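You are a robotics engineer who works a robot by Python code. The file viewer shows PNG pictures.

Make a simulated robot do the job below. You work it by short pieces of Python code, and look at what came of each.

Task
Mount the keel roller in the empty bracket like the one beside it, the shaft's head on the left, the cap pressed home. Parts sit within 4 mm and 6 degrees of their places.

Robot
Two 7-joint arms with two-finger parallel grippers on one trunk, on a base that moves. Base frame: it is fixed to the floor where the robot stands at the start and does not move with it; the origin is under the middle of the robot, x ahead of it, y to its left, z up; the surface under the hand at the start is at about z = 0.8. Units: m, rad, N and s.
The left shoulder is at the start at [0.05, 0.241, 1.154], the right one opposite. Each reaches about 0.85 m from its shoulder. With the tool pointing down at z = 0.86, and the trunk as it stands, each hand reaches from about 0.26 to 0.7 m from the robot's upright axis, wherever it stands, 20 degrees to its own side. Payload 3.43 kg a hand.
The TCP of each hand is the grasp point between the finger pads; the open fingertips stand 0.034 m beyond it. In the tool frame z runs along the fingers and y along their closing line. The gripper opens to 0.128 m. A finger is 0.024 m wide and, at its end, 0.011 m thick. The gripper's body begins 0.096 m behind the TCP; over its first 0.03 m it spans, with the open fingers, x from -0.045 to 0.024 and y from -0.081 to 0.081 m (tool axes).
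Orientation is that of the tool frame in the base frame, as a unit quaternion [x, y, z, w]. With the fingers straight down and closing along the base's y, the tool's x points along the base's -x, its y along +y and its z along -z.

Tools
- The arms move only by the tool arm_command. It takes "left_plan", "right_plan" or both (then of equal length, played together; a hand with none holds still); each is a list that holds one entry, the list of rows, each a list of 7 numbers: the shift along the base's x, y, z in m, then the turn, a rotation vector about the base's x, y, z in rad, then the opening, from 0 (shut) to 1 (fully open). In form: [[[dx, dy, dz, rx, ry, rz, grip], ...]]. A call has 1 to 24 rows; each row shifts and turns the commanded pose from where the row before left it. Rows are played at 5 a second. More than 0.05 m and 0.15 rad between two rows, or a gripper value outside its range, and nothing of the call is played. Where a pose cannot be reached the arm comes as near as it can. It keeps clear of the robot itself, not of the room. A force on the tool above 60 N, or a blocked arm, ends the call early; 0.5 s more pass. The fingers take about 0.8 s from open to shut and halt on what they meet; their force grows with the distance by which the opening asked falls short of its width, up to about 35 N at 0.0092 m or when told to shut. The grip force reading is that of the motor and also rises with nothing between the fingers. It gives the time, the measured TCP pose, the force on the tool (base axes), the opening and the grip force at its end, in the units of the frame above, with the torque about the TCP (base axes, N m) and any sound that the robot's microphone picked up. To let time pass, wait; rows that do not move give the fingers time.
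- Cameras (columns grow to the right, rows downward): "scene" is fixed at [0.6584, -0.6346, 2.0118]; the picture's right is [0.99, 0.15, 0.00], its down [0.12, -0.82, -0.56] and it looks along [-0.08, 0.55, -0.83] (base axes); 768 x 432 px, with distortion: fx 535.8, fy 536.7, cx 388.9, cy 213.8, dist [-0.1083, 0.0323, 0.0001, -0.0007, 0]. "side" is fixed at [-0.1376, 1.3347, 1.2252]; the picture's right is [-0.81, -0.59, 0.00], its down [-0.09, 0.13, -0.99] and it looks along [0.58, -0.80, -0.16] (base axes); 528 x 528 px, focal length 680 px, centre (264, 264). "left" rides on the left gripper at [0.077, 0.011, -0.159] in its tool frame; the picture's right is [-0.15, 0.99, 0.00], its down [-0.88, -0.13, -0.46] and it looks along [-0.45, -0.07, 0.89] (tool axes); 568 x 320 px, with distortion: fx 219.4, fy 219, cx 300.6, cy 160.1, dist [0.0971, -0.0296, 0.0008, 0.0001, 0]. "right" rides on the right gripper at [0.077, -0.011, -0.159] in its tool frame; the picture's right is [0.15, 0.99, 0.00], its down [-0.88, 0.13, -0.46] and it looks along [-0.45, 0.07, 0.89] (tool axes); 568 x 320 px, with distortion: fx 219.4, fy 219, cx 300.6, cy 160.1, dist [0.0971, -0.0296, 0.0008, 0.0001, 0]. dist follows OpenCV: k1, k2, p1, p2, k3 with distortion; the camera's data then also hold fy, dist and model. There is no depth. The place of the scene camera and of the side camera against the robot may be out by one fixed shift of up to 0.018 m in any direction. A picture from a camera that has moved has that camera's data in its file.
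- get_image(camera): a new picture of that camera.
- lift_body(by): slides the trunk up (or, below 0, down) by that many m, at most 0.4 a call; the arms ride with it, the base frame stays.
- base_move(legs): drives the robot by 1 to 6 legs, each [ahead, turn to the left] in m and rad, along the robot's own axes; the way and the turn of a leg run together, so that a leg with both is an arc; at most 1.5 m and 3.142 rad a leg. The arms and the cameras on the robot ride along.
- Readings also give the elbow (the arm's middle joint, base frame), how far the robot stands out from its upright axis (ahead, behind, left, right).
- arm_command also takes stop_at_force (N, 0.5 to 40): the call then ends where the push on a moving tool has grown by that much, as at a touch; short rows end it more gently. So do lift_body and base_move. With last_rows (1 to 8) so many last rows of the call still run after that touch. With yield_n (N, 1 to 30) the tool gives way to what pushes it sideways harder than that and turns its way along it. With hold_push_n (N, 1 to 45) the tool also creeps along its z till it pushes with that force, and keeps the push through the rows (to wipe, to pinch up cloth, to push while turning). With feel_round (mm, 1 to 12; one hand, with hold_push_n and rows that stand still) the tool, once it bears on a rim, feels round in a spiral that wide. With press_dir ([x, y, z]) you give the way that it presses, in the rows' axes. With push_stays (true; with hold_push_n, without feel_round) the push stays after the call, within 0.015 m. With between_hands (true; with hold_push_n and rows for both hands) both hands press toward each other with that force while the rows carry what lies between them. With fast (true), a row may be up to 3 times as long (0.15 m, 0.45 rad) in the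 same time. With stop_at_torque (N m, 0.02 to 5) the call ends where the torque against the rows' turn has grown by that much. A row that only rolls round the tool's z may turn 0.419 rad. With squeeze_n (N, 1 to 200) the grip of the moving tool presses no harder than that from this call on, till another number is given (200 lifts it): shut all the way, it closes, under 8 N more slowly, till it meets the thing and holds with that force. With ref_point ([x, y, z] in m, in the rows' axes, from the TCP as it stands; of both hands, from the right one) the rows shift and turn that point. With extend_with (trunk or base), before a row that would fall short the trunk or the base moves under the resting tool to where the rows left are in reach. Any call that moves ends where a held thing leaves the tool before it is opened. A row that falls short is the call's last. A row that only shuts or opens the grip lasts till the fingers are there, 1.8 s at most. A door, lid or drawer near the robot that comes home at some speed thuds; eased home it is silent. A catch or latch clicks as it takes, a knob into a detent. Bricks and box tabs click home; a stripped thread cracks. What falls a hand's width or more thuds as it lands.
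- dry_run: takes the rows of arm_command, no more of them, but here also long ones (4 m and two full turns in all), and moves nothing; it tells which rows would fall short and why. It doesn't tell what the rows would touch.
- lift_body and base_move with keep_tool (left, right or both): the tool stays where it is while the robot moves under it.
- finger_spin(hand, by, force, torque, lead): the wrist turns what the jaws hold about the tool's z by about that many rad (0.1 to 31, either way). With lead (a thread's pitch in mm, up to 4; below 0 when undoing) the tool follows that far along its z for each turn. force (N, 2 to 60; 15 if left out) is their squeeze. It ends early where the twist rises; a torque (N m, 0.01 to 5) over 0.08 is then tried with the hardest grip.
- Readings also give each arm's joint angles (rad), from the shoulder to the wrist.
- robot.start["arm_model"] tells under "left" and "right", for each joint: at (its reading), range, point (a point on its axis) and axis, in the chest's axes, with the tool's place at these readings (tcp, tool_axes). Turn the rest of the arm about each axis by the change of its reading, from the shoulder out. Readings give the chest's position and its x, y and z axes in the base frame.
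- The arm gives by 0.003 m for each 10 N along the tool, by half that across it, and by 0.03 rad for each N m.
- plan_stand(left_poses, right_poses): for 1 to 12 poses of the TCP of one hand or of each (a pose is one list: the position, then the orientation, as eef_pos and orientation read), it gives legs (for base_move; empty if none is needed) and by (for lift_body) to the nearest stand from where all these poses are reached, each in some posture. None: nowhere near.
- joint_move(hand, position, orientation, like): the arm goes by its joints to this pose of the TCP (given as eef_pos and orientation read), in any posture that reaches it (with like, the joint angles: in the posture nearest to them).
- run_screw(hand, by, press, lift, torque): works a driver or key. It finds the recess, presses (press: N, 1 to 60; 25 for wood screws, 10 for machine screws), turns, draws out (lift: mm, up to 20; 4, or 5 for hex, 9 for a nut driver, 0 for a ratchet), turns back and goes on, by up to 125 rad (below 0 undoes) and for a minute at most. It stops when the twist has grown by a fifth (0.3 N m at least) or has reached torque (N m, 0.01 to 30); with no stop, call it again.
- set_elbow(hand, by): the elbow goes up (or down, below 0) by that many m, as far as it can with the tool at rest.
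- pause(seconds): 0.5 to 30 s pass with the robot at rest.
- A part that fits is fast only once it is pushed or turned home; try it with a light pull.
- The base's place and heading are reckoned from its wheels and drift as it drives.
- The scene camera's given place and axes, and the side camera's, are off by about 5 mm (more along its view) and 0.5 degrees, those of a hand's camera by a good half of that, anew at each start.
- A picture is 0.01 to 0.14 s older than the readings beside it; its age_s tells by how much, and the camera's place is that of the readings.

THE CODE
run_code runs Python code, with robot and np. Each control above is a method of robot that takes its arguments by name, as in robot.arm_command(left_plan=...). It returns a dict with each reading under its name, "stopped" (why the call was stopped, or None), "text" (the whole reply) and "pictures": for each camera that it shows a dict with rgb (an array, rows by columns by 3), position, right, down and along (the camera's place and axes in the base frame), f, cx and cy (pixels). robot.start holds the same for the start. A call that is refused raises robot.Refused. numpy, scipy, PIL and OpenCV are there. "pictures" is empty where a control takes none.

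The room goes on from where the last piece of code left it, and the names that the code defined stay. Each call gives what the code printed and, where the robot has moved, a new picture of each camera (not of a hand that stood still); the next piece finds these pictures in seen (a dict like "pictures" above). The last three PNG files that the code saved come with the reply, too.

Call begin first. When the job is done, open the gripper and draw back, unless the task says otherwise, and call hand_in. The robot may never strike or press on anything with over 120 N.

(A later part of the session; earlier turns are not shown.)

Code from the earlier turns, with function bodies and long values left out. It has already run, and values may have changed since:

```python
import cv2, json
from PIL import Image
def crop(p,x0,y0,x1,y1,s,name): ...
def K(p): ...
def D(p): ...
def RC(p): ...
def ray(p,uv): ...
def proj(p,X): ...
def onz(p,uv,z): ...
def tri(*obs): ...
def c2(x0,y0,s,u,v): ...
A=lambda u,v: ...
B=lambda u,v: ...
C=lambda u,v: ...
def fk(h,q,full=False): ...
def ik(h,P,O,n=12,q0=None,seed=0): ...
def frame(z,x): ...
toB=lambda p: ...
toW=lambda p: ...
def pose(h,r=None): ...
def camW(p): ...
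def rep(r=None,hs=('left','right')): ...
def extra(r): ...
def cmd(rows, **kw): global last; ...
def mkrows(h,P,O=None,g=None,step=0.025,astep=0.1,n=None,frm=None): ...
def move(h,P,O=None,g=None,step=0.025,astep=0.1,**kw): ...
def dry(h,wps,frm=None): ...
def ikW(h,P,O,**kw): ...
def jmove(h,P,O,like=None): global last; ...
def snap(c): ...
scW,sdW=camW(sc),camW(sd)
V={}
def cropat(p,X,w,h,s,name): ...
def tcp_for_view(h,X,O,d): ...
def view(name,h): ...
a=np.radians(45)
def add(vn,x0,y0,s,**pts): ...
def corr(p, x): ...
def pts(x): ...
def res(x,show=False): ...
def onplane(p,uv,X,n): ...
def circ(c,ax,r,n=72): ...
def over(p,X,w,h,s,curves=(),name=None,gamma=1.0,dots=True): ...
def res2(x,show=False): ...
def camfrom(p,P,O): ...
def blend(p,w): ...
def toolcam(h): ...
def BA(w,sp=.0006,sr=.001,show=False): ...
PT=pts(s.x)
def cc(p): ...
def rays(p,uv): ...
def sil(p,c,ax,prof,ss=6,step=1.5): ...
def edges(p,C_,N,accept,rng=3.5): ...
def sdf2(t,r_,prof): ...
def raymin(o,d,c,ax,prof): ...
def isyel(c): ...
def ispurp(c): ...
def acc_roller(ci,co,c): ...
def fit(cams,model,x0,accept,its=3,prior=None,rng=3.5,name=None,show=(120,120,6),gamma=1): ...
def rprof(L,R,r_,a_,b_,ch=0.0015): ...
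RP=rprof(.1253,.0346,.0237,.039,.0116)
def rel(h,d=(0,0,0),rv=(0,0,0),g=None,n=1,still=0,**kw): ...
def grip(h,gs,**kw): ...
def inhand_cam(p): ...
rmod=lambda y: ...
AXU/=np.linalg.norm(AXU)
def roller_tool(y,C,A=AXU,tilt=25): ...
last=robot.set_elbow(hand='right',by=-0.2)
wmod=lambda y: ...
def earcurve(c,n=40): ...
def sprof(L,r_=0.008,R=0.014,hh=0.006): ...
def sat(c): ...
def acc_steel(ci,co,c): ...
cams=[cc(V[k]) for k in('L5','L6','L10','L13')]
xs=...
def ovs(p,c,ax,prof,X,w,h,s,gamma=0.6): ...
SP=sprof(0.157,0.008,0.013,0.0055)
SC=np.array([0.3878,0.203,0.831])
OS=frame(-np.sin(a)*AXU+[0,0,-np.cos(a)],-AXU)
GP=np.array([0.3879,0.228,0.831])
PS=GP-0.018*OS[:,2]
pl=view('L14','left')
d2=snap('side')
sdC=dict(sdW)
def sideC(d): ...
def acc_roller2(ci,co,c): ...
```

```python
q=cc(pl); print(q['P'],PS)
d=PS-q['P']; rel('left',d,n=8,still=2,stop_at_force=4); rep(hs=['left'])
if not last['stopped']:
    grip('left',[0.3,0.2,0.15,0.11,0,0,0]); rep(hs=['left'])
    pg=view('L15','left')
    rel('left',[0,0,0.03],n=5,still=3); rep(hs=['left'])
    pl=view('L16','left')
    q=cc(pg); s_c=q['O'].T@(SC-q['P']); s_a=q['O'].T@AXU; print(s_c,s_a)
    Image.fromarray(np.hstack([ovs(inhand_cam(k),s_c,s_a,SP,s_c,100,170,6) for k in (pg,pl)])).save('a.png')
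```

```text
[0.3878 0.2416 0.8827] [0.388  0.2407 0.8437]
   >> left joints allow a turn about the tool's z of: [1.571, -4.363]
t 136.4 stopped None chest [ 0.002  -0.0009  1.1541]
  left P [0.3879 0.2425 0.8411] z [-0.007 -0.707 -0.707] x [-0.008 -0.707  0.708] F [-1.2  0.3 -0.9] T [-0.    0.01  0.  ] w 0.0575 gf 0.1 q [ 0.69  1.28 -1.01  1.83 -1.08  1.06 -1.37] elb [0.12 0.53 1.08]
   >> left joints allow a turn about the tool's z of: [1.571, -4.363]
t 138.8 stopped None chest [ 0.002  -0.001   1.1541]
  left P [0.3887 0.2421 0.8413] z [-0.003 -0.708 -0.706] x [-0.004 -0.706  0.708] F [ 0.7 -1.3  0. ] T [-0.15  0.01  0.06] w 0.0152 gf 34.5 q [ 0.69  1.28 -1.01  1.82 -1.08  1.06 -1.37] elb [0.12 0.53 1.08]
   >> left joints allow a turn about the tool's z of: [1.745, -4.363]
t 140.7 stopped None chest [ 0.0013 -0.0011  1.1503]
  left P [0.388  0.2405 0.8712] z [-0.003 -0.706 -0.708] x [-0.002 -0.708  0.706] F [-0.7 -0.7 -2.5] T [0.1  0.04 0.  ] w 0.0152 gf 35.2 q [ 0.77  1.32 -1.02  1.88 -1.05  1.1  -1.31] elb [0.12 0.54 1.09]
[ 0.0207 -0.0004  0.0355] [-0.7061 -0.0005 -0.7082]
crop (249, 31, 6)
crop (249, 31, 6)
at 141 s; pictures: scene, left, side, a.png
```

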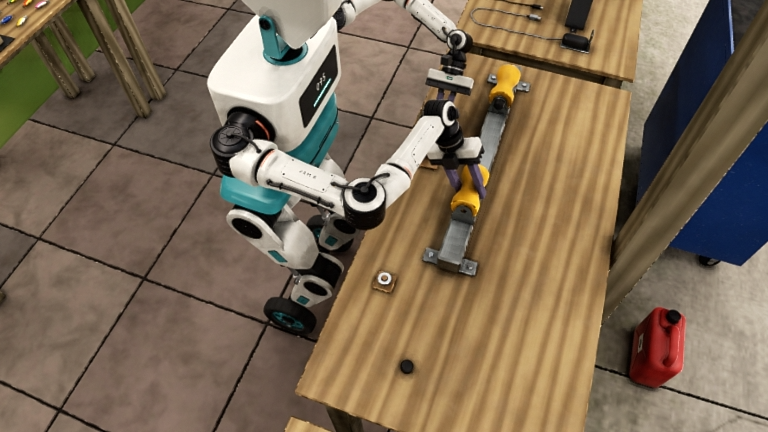

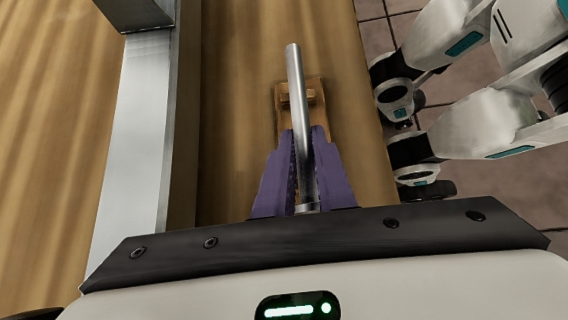

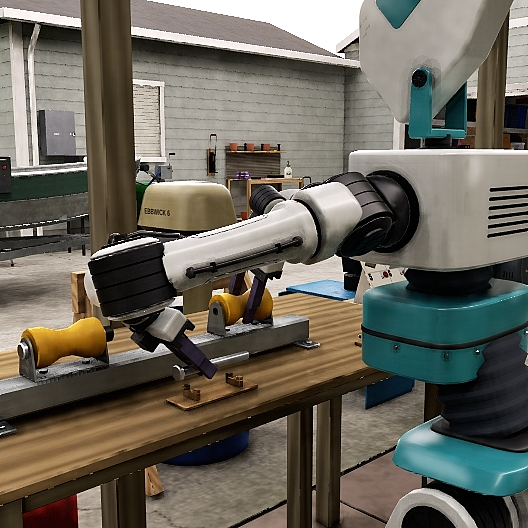

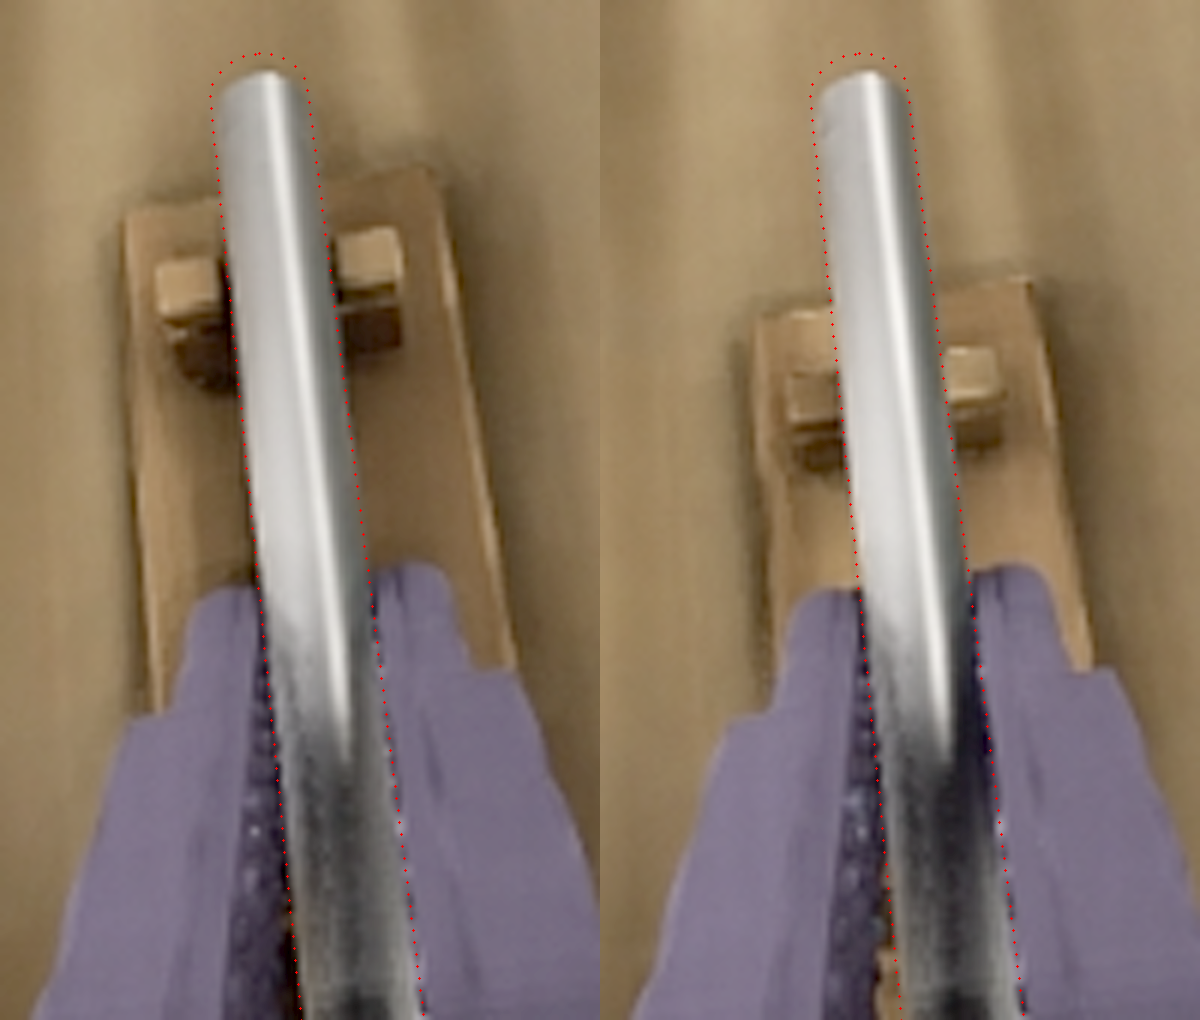

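```python
s_tip=np.array([0.0742,-0.0002,0.0911])
def shaft_tool(tipW): return np.array(tipW)-OS@s_tip
HL=PT['HLo'].copy()
T1=HL+0.015*AXU
move('left',shaft_tool([0.40,0.11,0.935]),OS,step=0.02)
move('left',shaft_tool(T1+[0,0.005,0.02]),OS,step=0.02)
move('left',shaft_tool(T1),OS,step=0.008); rel('left',still=1); rep()
def look3(tag,show=True):
    pl=view('L'+tag,'left'); pr=view('R'+tag,'right'); d2=sideC(snap('side')); V['S'+tag]=d2
    q=cc(pl); tip=q['P']+q['O']@s_tip; ax=q['O']@s_a; print('tip by hand',tip,ax,'hole',HL)
    def both(p,w,h,s):
        im=ovs(p,tip+0.0785*ax,ax,SP,HL+[0,0.005,0],w,h,s,0.7)
        u,v=proj(p,HL+[0,0.005,0])[0]; H,W=p['rgb'].shape[:2]; x0_=int(np.clip(u-w/2,0,W-w)); y0_=int(np.clip(v-h/2,0,H-h))
        for k in proj(p,np.vstack([circ(HL,AXU,.00875,24),earcurve(HL,20)])): cv2.circle(im,tuple(int(round(a_)) for a_ in (k-[x0_,y0_]+.5)*s-.5),1,(0,255,0),-1)
        return im
    Image.fromarray(both(q,80,80,12)).save('a.png'); Image.fromarray(both(cc(pr),110,80,12)).save('b.png'); Image.fromarray(both(d2,80,50,16)).save('c.png')
look3('20')
```

```text
>> left joints allow a turn about the tool's z of: [1.92, -4.189]
   >> left joints allow a turn about the tool's z of: [1.745, -4.363]
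   >> left joints allow a turn about the tool's z of: [1.745, -4.363]
   >> left joints allow a turn about the tool's z of: [1.745, -4.363]
t 145.3 stopped None chest [ 0.001  -0.0013  1.153 ]
  left P [0.5371 0.2092 0.9226] z [-0.006 -0.709 -0.706] x [-0.002 -0.706  0.709] F [-0.4 -0.3 -2.4] T [ 0.08 -0.    0.02] w 0.0152 gf 34.9 q [ 1.11  0.83 -1.    1.3  -1.18  1.41 -1.25] elb [0.25 0.46 1.06]
  right P [0.532 0.005 0.921] z [ 0.422 -0.076 -0.903] x [ 0.04   0.997 -0.066] F [ 0.1 -0.1 -3.2] T [ 0.02 -0.02  0.02] w 0.0479 gf 33.5 q [ 1.51  0.16 -1.56  1.55 -2.07  1.58 -0.15] elb [ 0.36 -0.27  1.14]
tip by hand [0.5374 0.0918 0.9111] [0.0081 1.     0.0002] hole [0.5378 0.0755 0.9104]
crop (250, 0, 12)
crop (262, 6, 12)
crop (172, 286, 16)
at 145 s; pictures: scene, left, side, a.png, b.png, c.png
```

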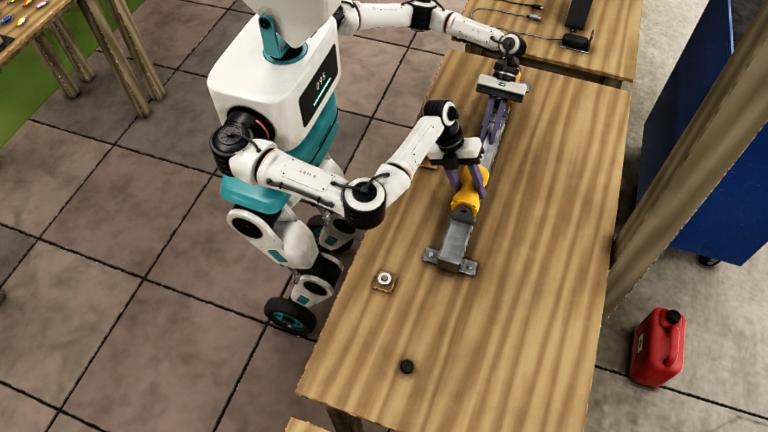

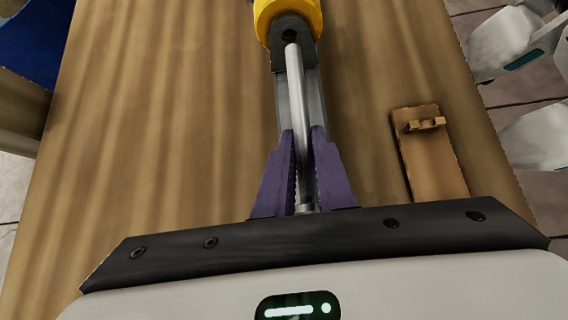

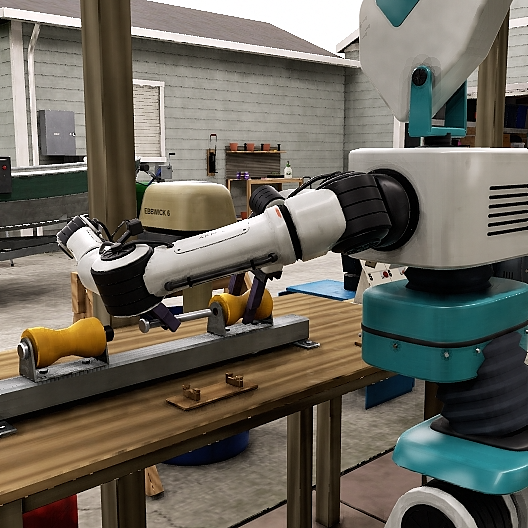

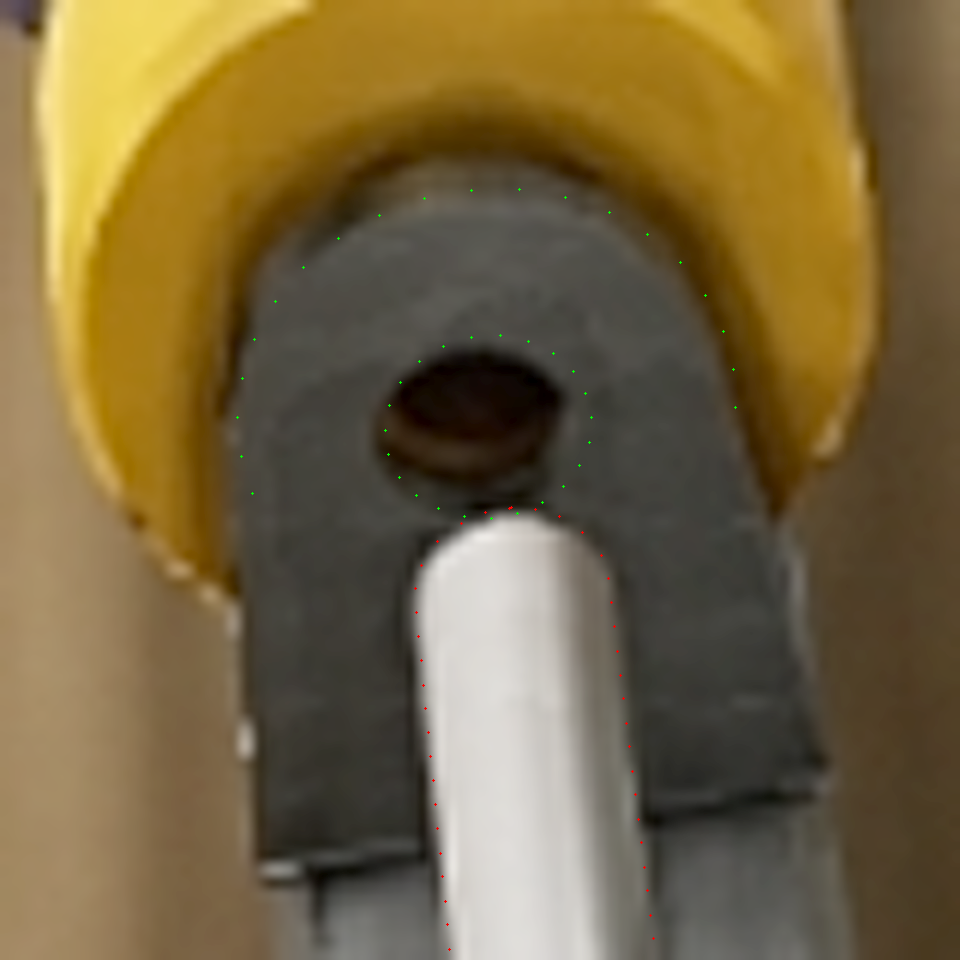

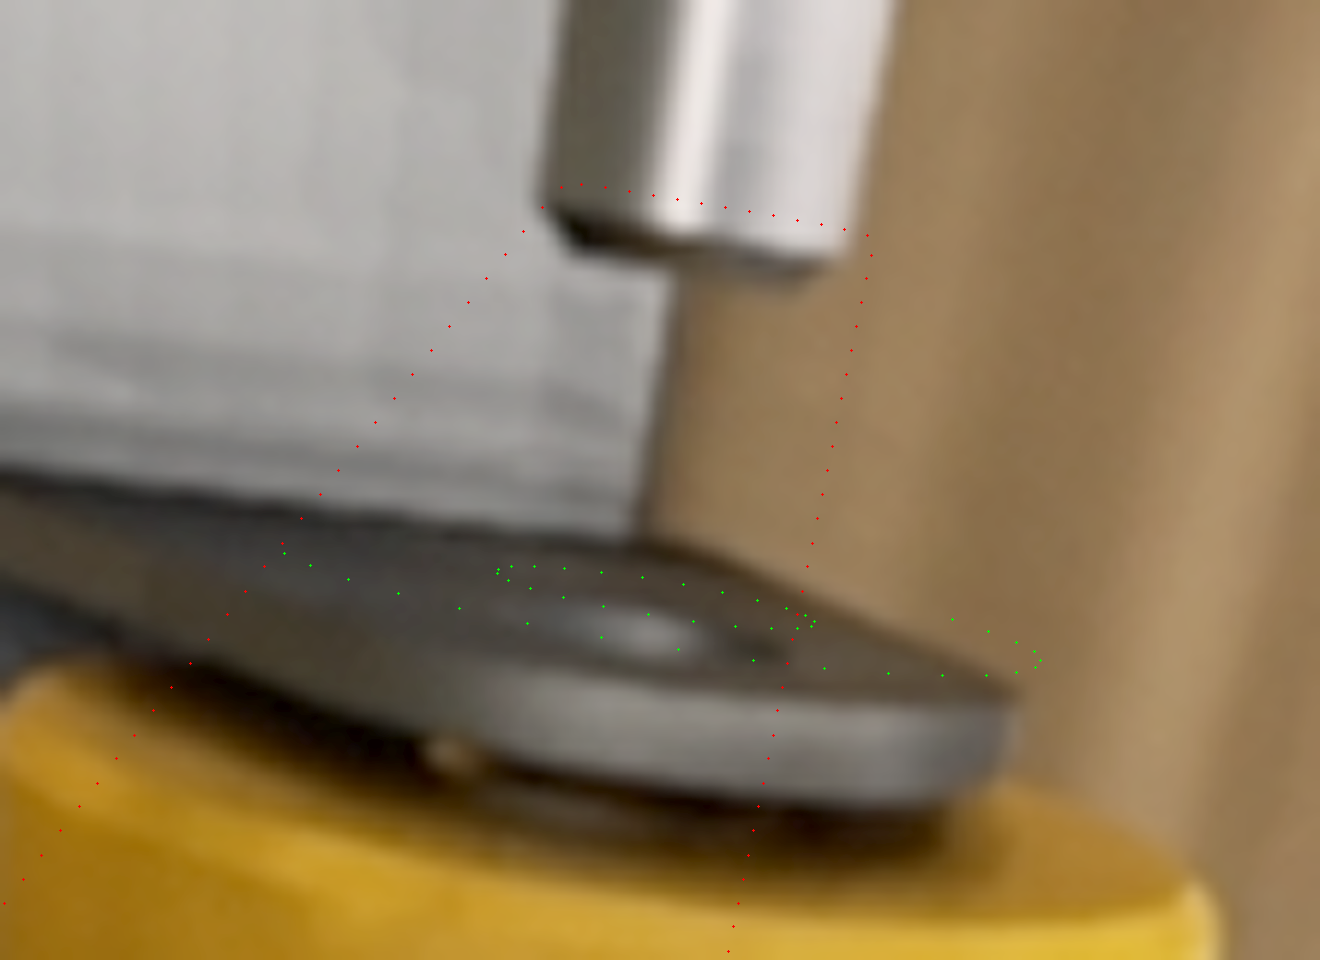

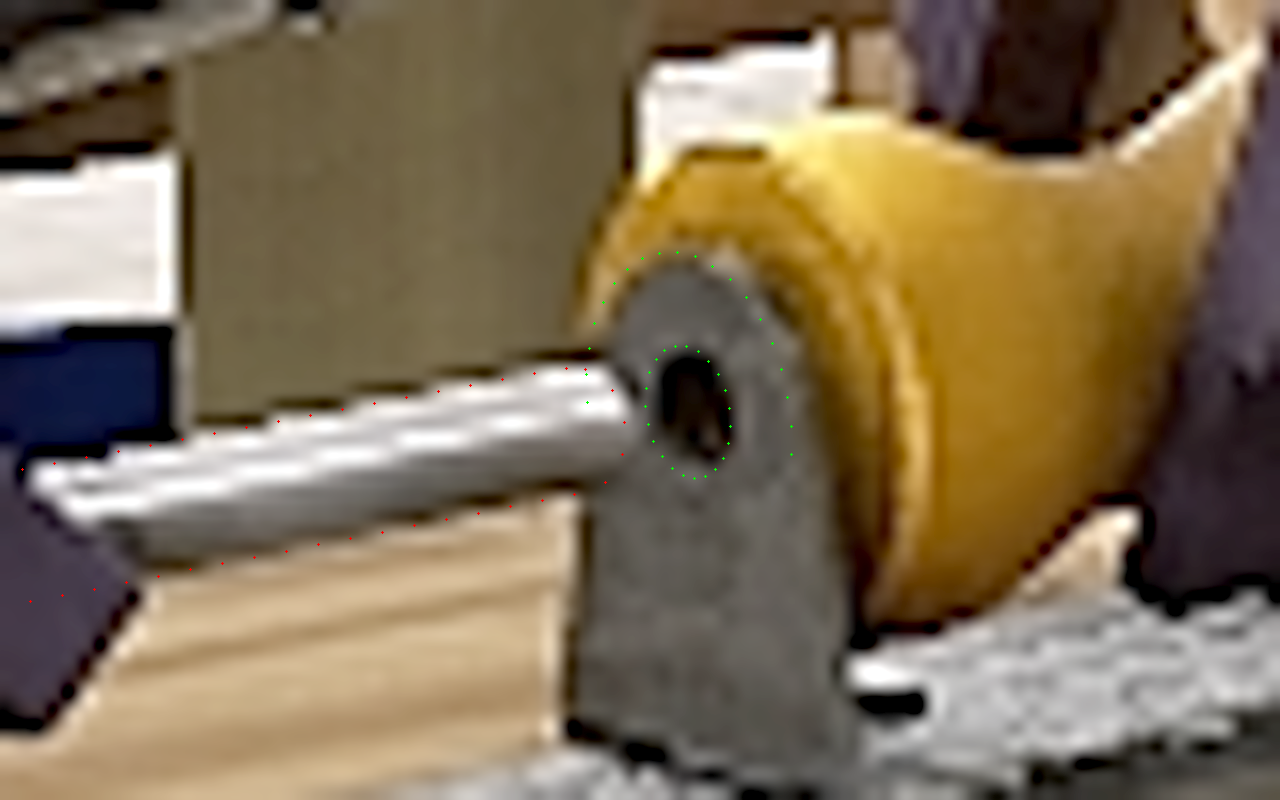

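```python
def shiftcam(p,X,uv):
    # translate camera across its ray so that X projects at uv
    o,d=ray(p,uv); X=np.array(X); foot=o+d*((X-o)@d); q=dict(p); q['position']=p['position']+(X-foot); return q
pr=shiftcam(cc(V['R20']),HL,c2(262,6,12,655,628))
print('right cam: ring centre if z=hole z',onz(pr,c2(262,6,12,694.5,225),HL[2])-HL,' z+1mm',onz(pr,c2(262,6,12,694.5,225),HL[2]+.001)-HL)
pl=cc(V['L20'])
print('ear foot mid',(onplane(pl,c2(250,0,12,258,868),HL,AXU)+onplane(pl,c2(250,0,12,828,772),HL,AXU))/2, 'hole',onplane(pl,c2(250,0,12,473,432),HL,AXU))
print('roller',[onz(pl,c2(250,0,12,*uv),0.9104) for uv in [(45,200),(880,260)]])
pl2=shiftcam(pl,HL,c2(250,0,12,473,432))
print('left cam shaft edge mid',(onz(pl2,c2(250,0,12,415,600),HL[2])+onz(pl2,c2(250,0,12,615,580),HL[2]))/2-HL)
d2=V['S20']
for uv in [(560,422),(200,502)]: print('side',onplane(d2,c2(172,286,16,*uv),HL,[1,0,0])-HL)
print('side hole',onplane(d2,c2(172,286,16,692,410),HL,AXU)-HL)
```

```text
right cam: ring centre if z=hole z [-0.0014  0.018   0.    ]  z+1mm [-0.0019  0.018   0.001 ]
ear foot mid [0.5393 0.0755 0.8644] hole [0.5391 0.0755 0.9104]
roller [array([0.5742, 0.0427, 0.9104]), array([0.5032, 0.0655, 0.9104])]
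left cam shaft edge mid [-0.0019  0.0167  0.    ]
side [0.     0.0212 0.0019]
side [0.     0.0789 0.0007]
side hole [-0.001   0.      0.0004]
at 145 s; pictures: none, as the robot has not moved
```

```python
rel('left',[0.0019,-0.012,-0.0009],n=3,still=2,stop_at_force=3); rep(hs=['left'])
look3('21')
```

```text
>> left joints allow a turn about the tool's z of: [1.745, -4.363]
t 146.5 stopped None chest [ 0.001  -0.0013  1.153 ]
  left P [0.5397 0.1971 0.92  ] z [-0.006 -0.709 -0.706] x [-0.002 -0.706  0.709] F [ 0.1  0.4 -3.1] T [ 0.06 -0.02  0.  ] w 0.0152 gf 35.3 q [ 1.11  0.81 -1.01  1.3  -1.19  1.4  -1.23] elb [0.26 0.46 1.06]
tip by hand [0.5396 0.0804 0.9075] [0.0076 1.     0.0007] hole [0.5378 0.0755 0.9104]
crop (253, 5, 12)
crop (262, 6, 12)
crop (172, 286, 16)
at 147 s; pictures: scene, left, side, a.png, b.png, c.png
```

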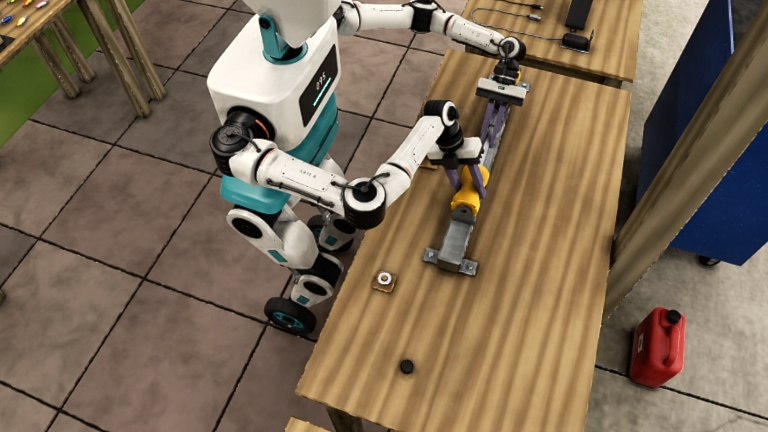

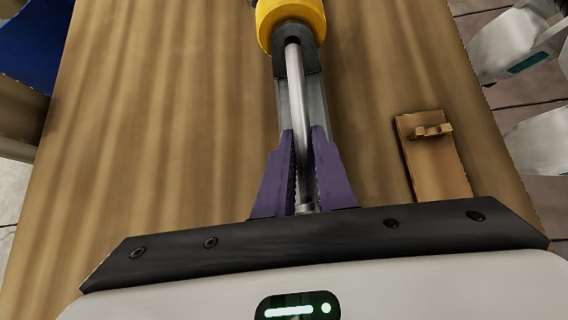

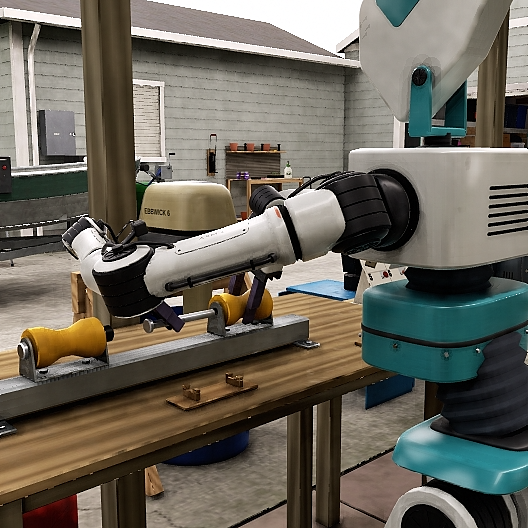

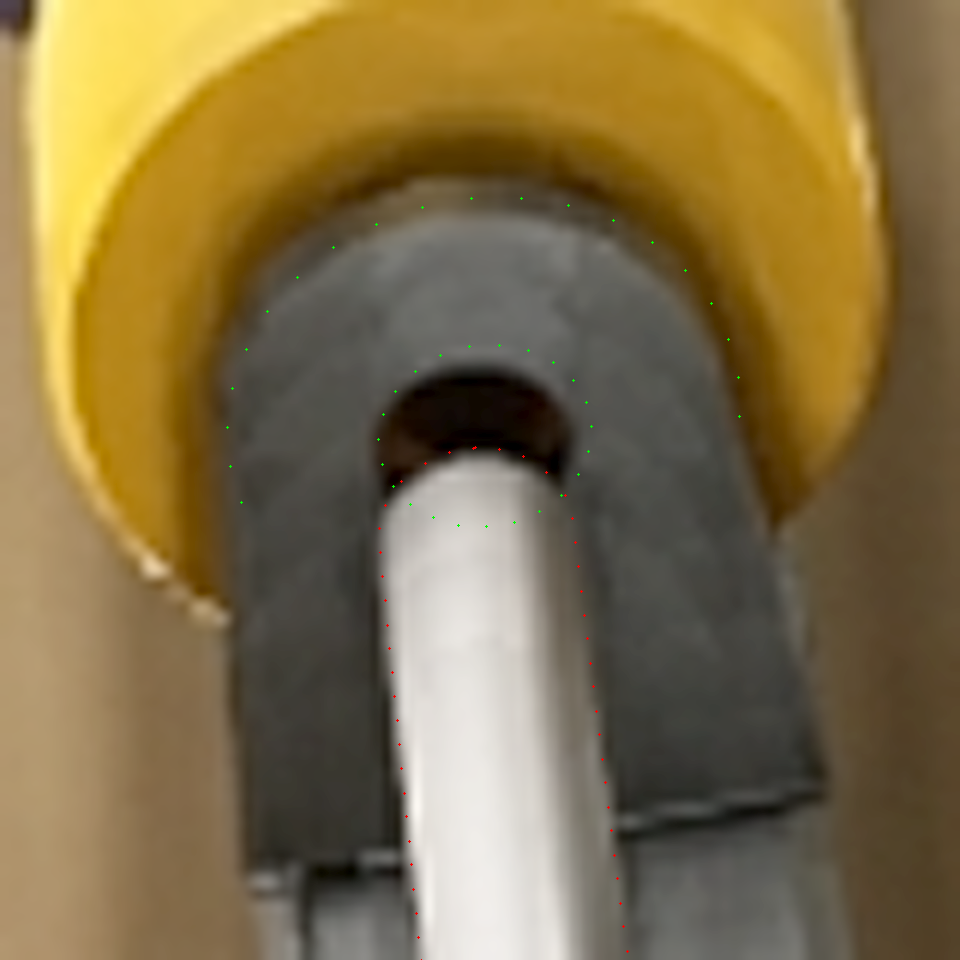

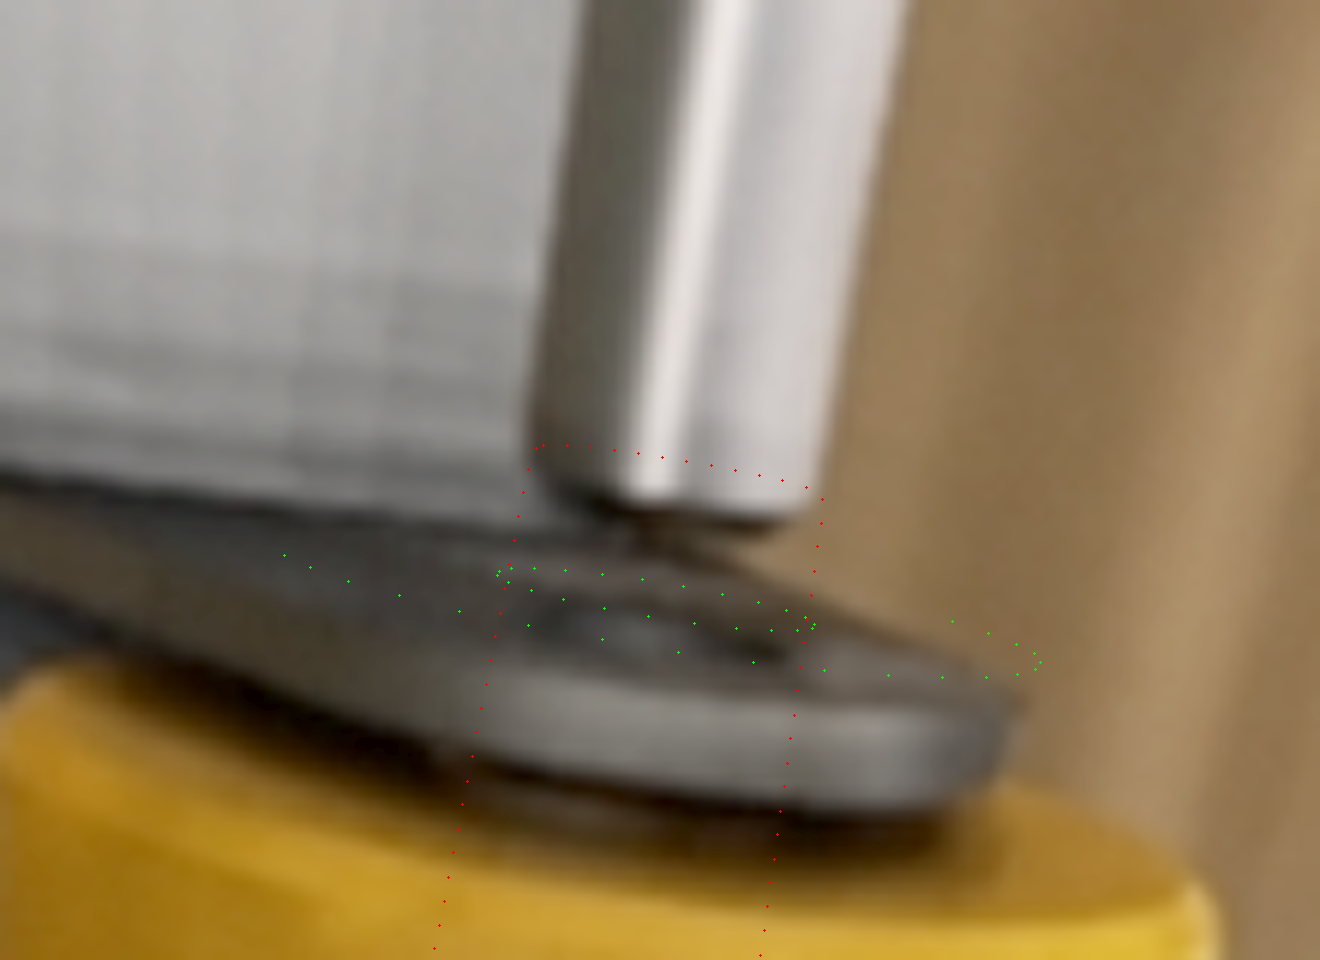

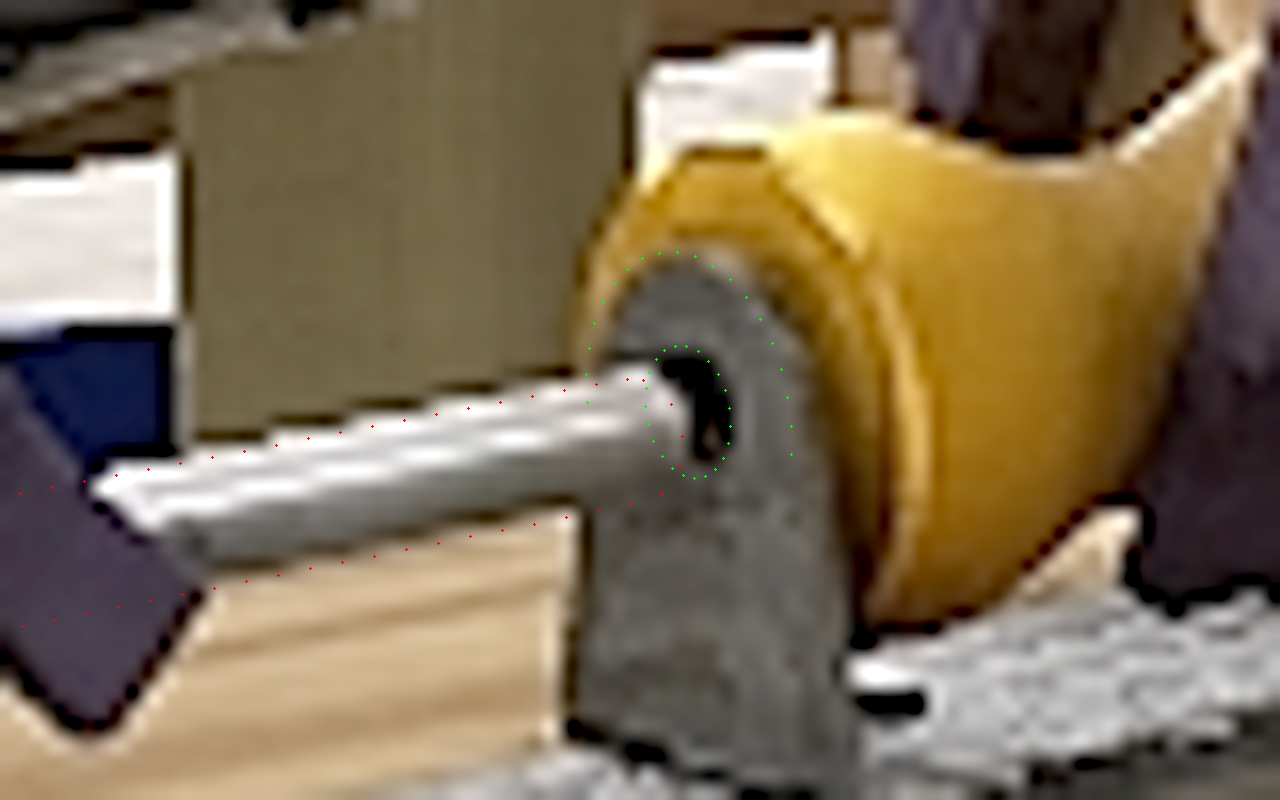

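```python
rel('left',[-0.0001,-0.002,0.0014],n=1,still=2); rep(hs=['left'])
for i in range(3):
    rel('left',-0.006*AXU,n=4,still=2,stop_at_force=4); rep()
    if last['stopped']: break
look3('22')
```

```text
>> left joints allow a turn about the tool's z of: [1.745, -4.363]
t 147.2 stopped None chest [ 0.001  -0.0013  1.153 ]
  left P [0.5387 0.1967 0.9202] z [-0.006 -0.709 -0.706] x [-0.002 -0.706  0.709] F [-0.3  0.1 -3.8] T [ 0.05 -0.05 -0.01] w 0.0152 gf 34.6 q [ 1.11  0.81 -1.01  1.31 -1.19  1.4  -1.22] elb [0.26 0.46 1.06]
   >> left joints allow a turn about the tool's z of: [1.745, -4.363]
t 148.6 stopped None chest [ 0.001  -0.0013  1.153 ]
  left P [0.5398 0.1879 0.9224] z [-0.007 -0.709 -0.706] x [-0.005 -0.706  0.709] F [-0.7 -0.  -2.1] T [0.11 0.   0.  ] w 0.0152 gf 34.9 q [ 1.11  0.81 -1.01  1.31 -1.2   1.39 -1.21] elb [0.26 0.45 1.06]
  right P [0.532 0.005 0.921] z [ 0.422 -0.076 -0.903] x [ 0.04   0.997 -0.066] F [-0.   0.2 -4.3] T [0.02 0.04 0.01] w 0.0479 gf 33.8 q [ 1.51  0.16 -1.56  1.55 -2.07  1.58 -0.15] elb [ 0.36 -0.27  1.14]
   >> left joints allow a turn about the tool's z of: [1.745, -4.363]
t 150.0 stopped None chest [ 0.0011 -0.0013  1.153 ]
  left P [0.5388 0.1823 0.9225] z [-0.006 -0.704 -0.71 ] x [-0.002 -0.71   0.704] F [ 0.7  0.3 -2.8] T [0.08 0.01 0.08] w 0.0152 gf 34.8 q [ 1.11  0.8  -1.02  1.33 -1.21  1.38 -1.19] elb [0.26 0.45 1.06]
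  right P [0.532  0.005  0.9209] z [ 0.422 -0.076 -0.903] x [ 0.04   0.997 -0.066] F [ 0.1 -0.3 -3.5] T [ 0.01 -0.01  0.01] w 0.0479 gf 33.4 q [ 1.51  0.16 -1.56  1.55 -2.07  1.58 -0.15] elb [ 0.36 -0.27  1.14]
   >> left joints allow a turn about the tool's z of: [1.745, -4.363]
t 151.4 stopped None chest [ 0.0011 -0.0013  1.153 ]
  left P [0.5388 0.1772 0.9218] z [-0.007 -0.703 -0.711] x [-0.001 -0.711  0.703] F [ 0.1 -0.4 -3.7] T [ 0.15 -0.02  0.05] w 0.0152 gf 35.4 q [ 1.12  0.79 -1.02  1.34 -1.22  1.37 -1.17] elb [0.26 0.45 1.06]
  right P [0.532  0.0051 0.9211] z [ 0.423 -0.075 -0.903] x [ 0.041  0.997 -0.064] F [-0.8  0.  -3.1] T [0.07 0.03 0.01] w 0.0479 gf 33.3 q [ 1.51  0.16 -1.56  1.55 -2.07  1.58 -0.15] elb [ 0.36 -0.27  1.13]
tip by hand [0.5377 0.0608 0.9101] [0.0068 0.9999 0.0076] hole [0.5378 0.0755 0.9104]
crop (253, 24, 12)
crop (262, 6, 12)
crop (172, 286, 16)
at 151 s; pictures: scene, left, side, a.png, b.png, c.png
```

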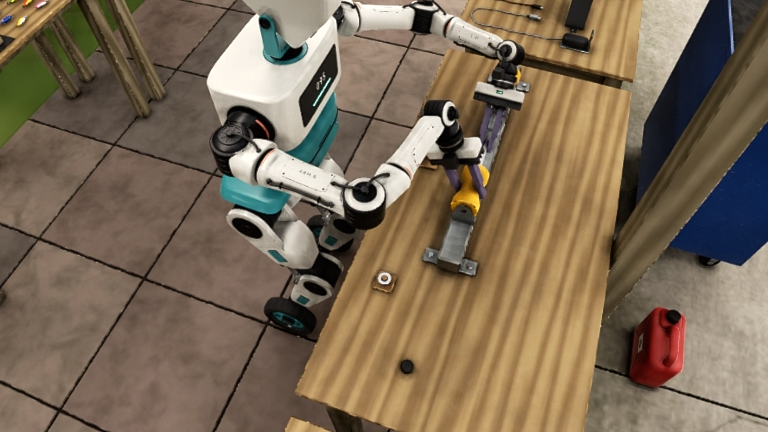

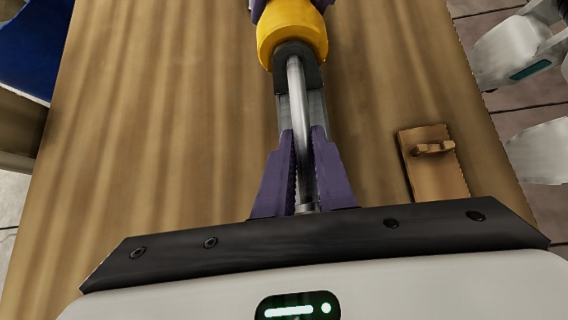

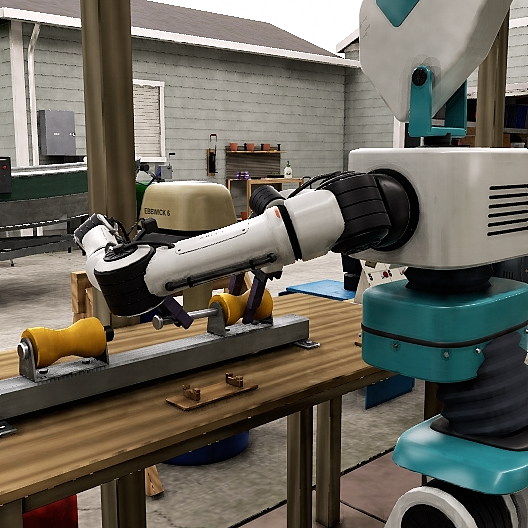

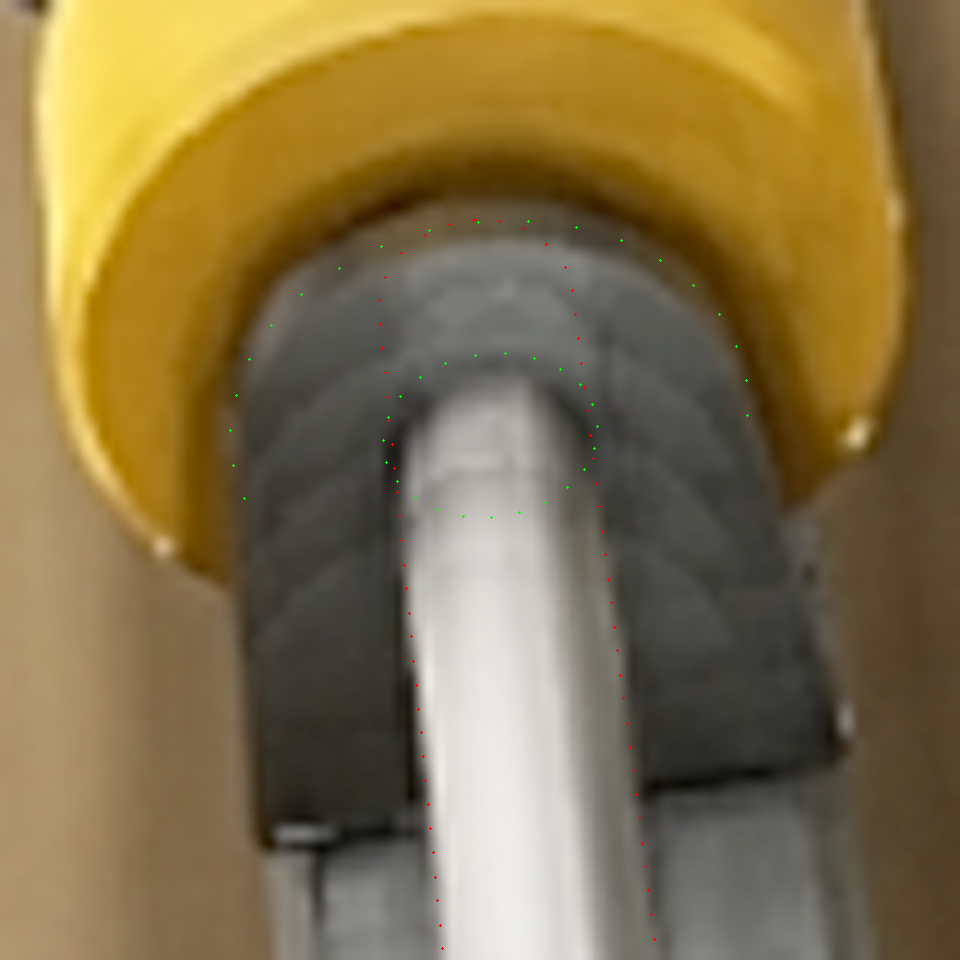

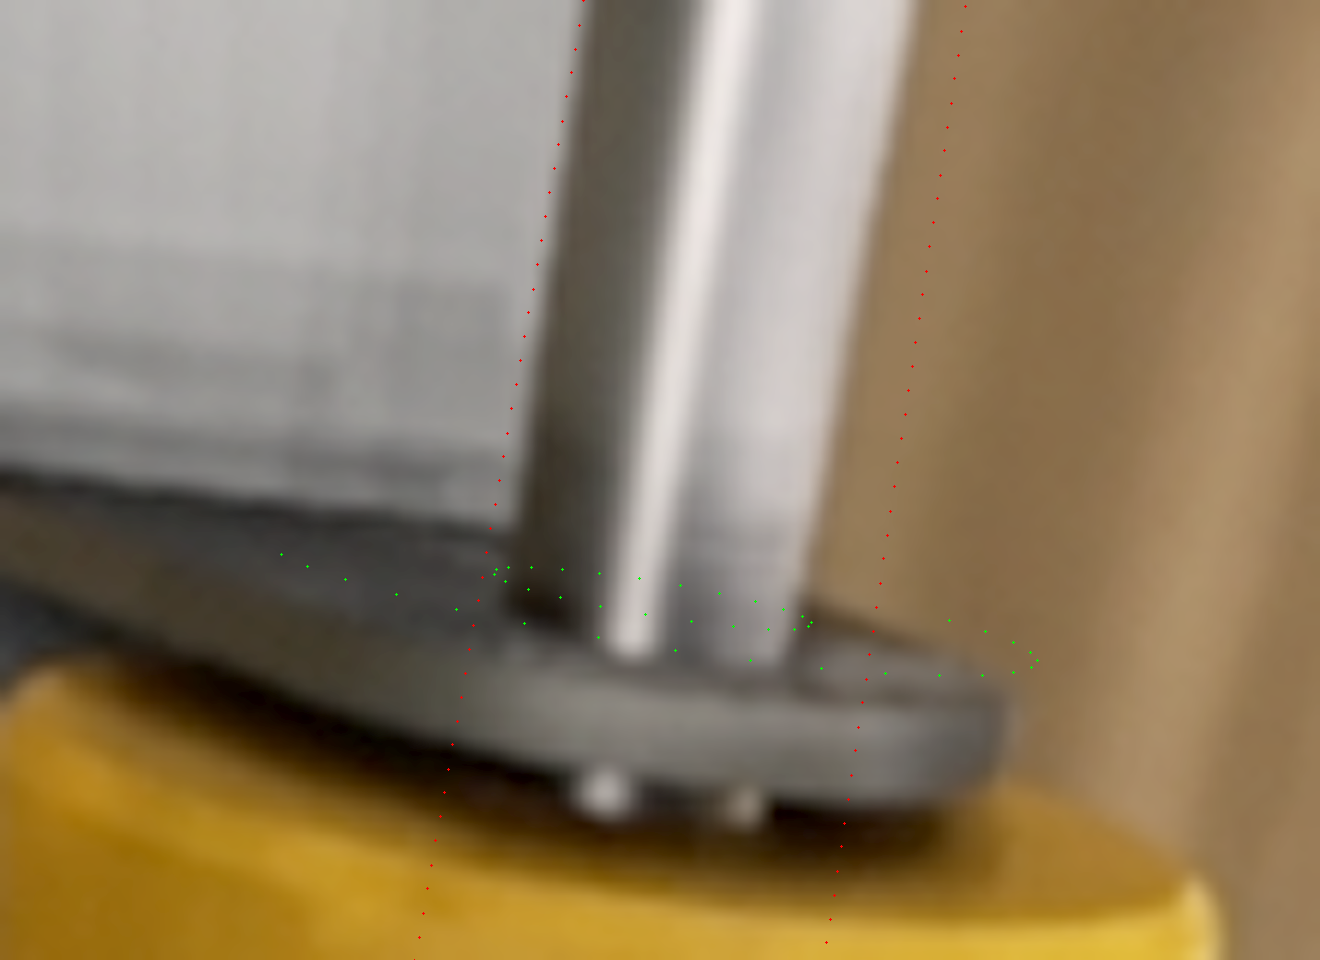

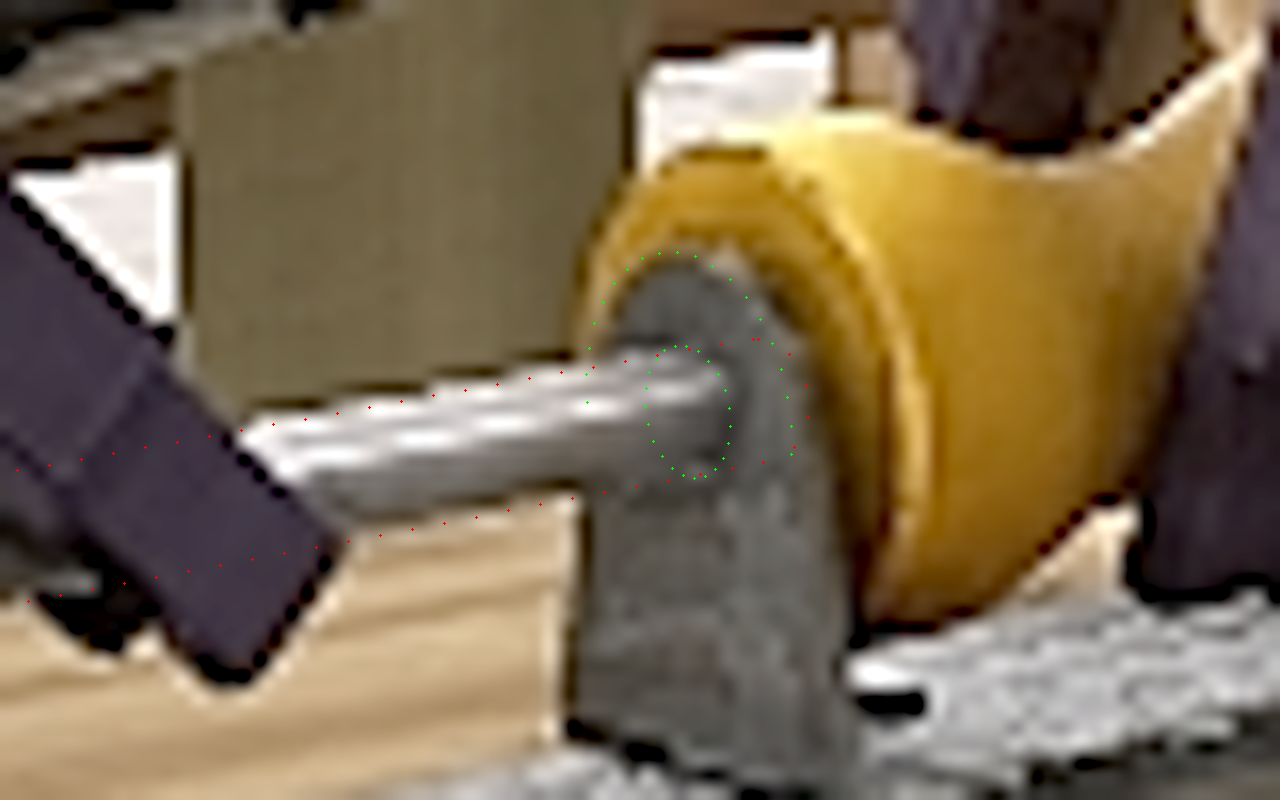

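```python
for i in range(4):
    rel('left',-0.0152*AXU,n=5,still=2,stop_at_force=7); rep()
    if last['stopped']: break
pl=view('L23','left'); pr=view('R23','right')
Image.fromarray(pr['rgb']).resize((1136,640),Image.BICUBIC).save('a.png')
```

```text
>> left joints allow a turn about the tool's z of: [1.745, -4.712]
t 153.0 stopped None chest [ 0.001  -0.0013  1.153 ]
  left P [0.5377 0.1623 0.9228] z [-0.009 -0.705 -0.709] x [-0.002 -0.709  0.705] F [ 0.3 -0.  -3.9] T [0.11 0.02 0.  ] w 0.0152 gf 35.2 q [ 1.12  0.77 -1.03  1.35 -1.23  1.35 -1.14] elb [0.26 0.44 1.06]
  right P [0.532  0.005  0.9211] z [ 0.423 -0.075 -0.903] x [ 0.041  0.997 -0.064] F [ 0.8  0.1 -3. ] T [ 0.06  0.02 -0.04] w 0.0479 gf 33.3 q [ 1.51  0.16 -1.56  1.55 -2.07  1.58 -0.15] elb [ 0.36 -0.27  1.13]
   >> left joints allow a turn about the tool's z of: [1.92, -4.189]
t 154.6 stopped None chest [ 0.001  -0.0013  1.153 ]
  left P [0.5386 0.1454 0.9229] z [-0.008 -0.704 -0.71 ] x [-0.003 -0.71   0.704] F [-0.4  0.6 -3.6] T [ 0.14 -0.   -0.03] w 0.0152 gf 35.3 q [ 1.12  0.74 -1.04  1.36 -1.25  1.33 -1.11] elb [0.27 0.44 1.06]
  right P [0.532  0.0049 0.9212] z [ 0.423 -0.075 -0.903] x [ 0.041  0.997 -0.064] F [ 0.4  1.  -2.2] T [ 0.07  0.02 -0.05] w 0.0479 gf 33.8 q [ 1.51  0.16 -1.56  1.55 -2.07  1.58 -0.15] elb [ 0.36 -0.27  1.13]
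   >> left joints allow a turn about the tool's z of: [1.92, -4.189]
t 156.2 stopped None chest [ 0.0012 -0.0013  1.1529]
  left P [0.5379 0.1301 0.9214] z [-0.005 -0.702 -0.712] x [ 0.001 -0.712  0.702] F [ 2.2  1.3 -4.7] T [0.19 0.03 0.07] w 0.0152 gf 35.5 q [ 1.12  0.72 -1.05  1.38 -1.26  1.31 -1.07] elb [0.27 0.43 1.06]
  right P [0.532  0.0049 0.9212] z [ 0.423 -0.075 -0.903] x [ 0.041  0.997 -0.064] F [-0.2 -2.  -2.5] T [ 0.09 -0.04 -0.01] w 0.0479 gf 33.9 q [ 1.51  0.16 -1.56  1.56 -2.07  1.58 -0.15] elb [ 0.36 -0.27  1.13]
   >> left joints allow a turn about the tool's z of: [1.92, -4.189]
t 157.8 stopped None chest [ 0.001  -0.0013  1.153 ]
  left P [0.5381 0.115  0.9218] z [-0.005 -0.703 -0.711] x [-0.003 -0.711  0.703] F [ 0.9  0.6 -4.5] T [0.14 0.04 0.05] w 0.0152 gf 34.2 q [ 1.13  0.7  -1.06  1.39 -1.28  1.3  -1.05] elb [0.28 0.43 1.06]
  right P [0.532  0.005  0.9213] z [ 0.423 -0.075 -0.903] x [ 0.041  0.997 -0.064] F [ 0.1 -0.8 -2.8] T [ 0.07 -0.01 -0.04] w 0.0479 gf 33.7 q [ 1.51  0.16 -1.56  1.55 -2.07  1.58 -0.15] elb [ 0.36 -0.27  1.13]
at 158 s; pictures: scene, left, side, a.png
```

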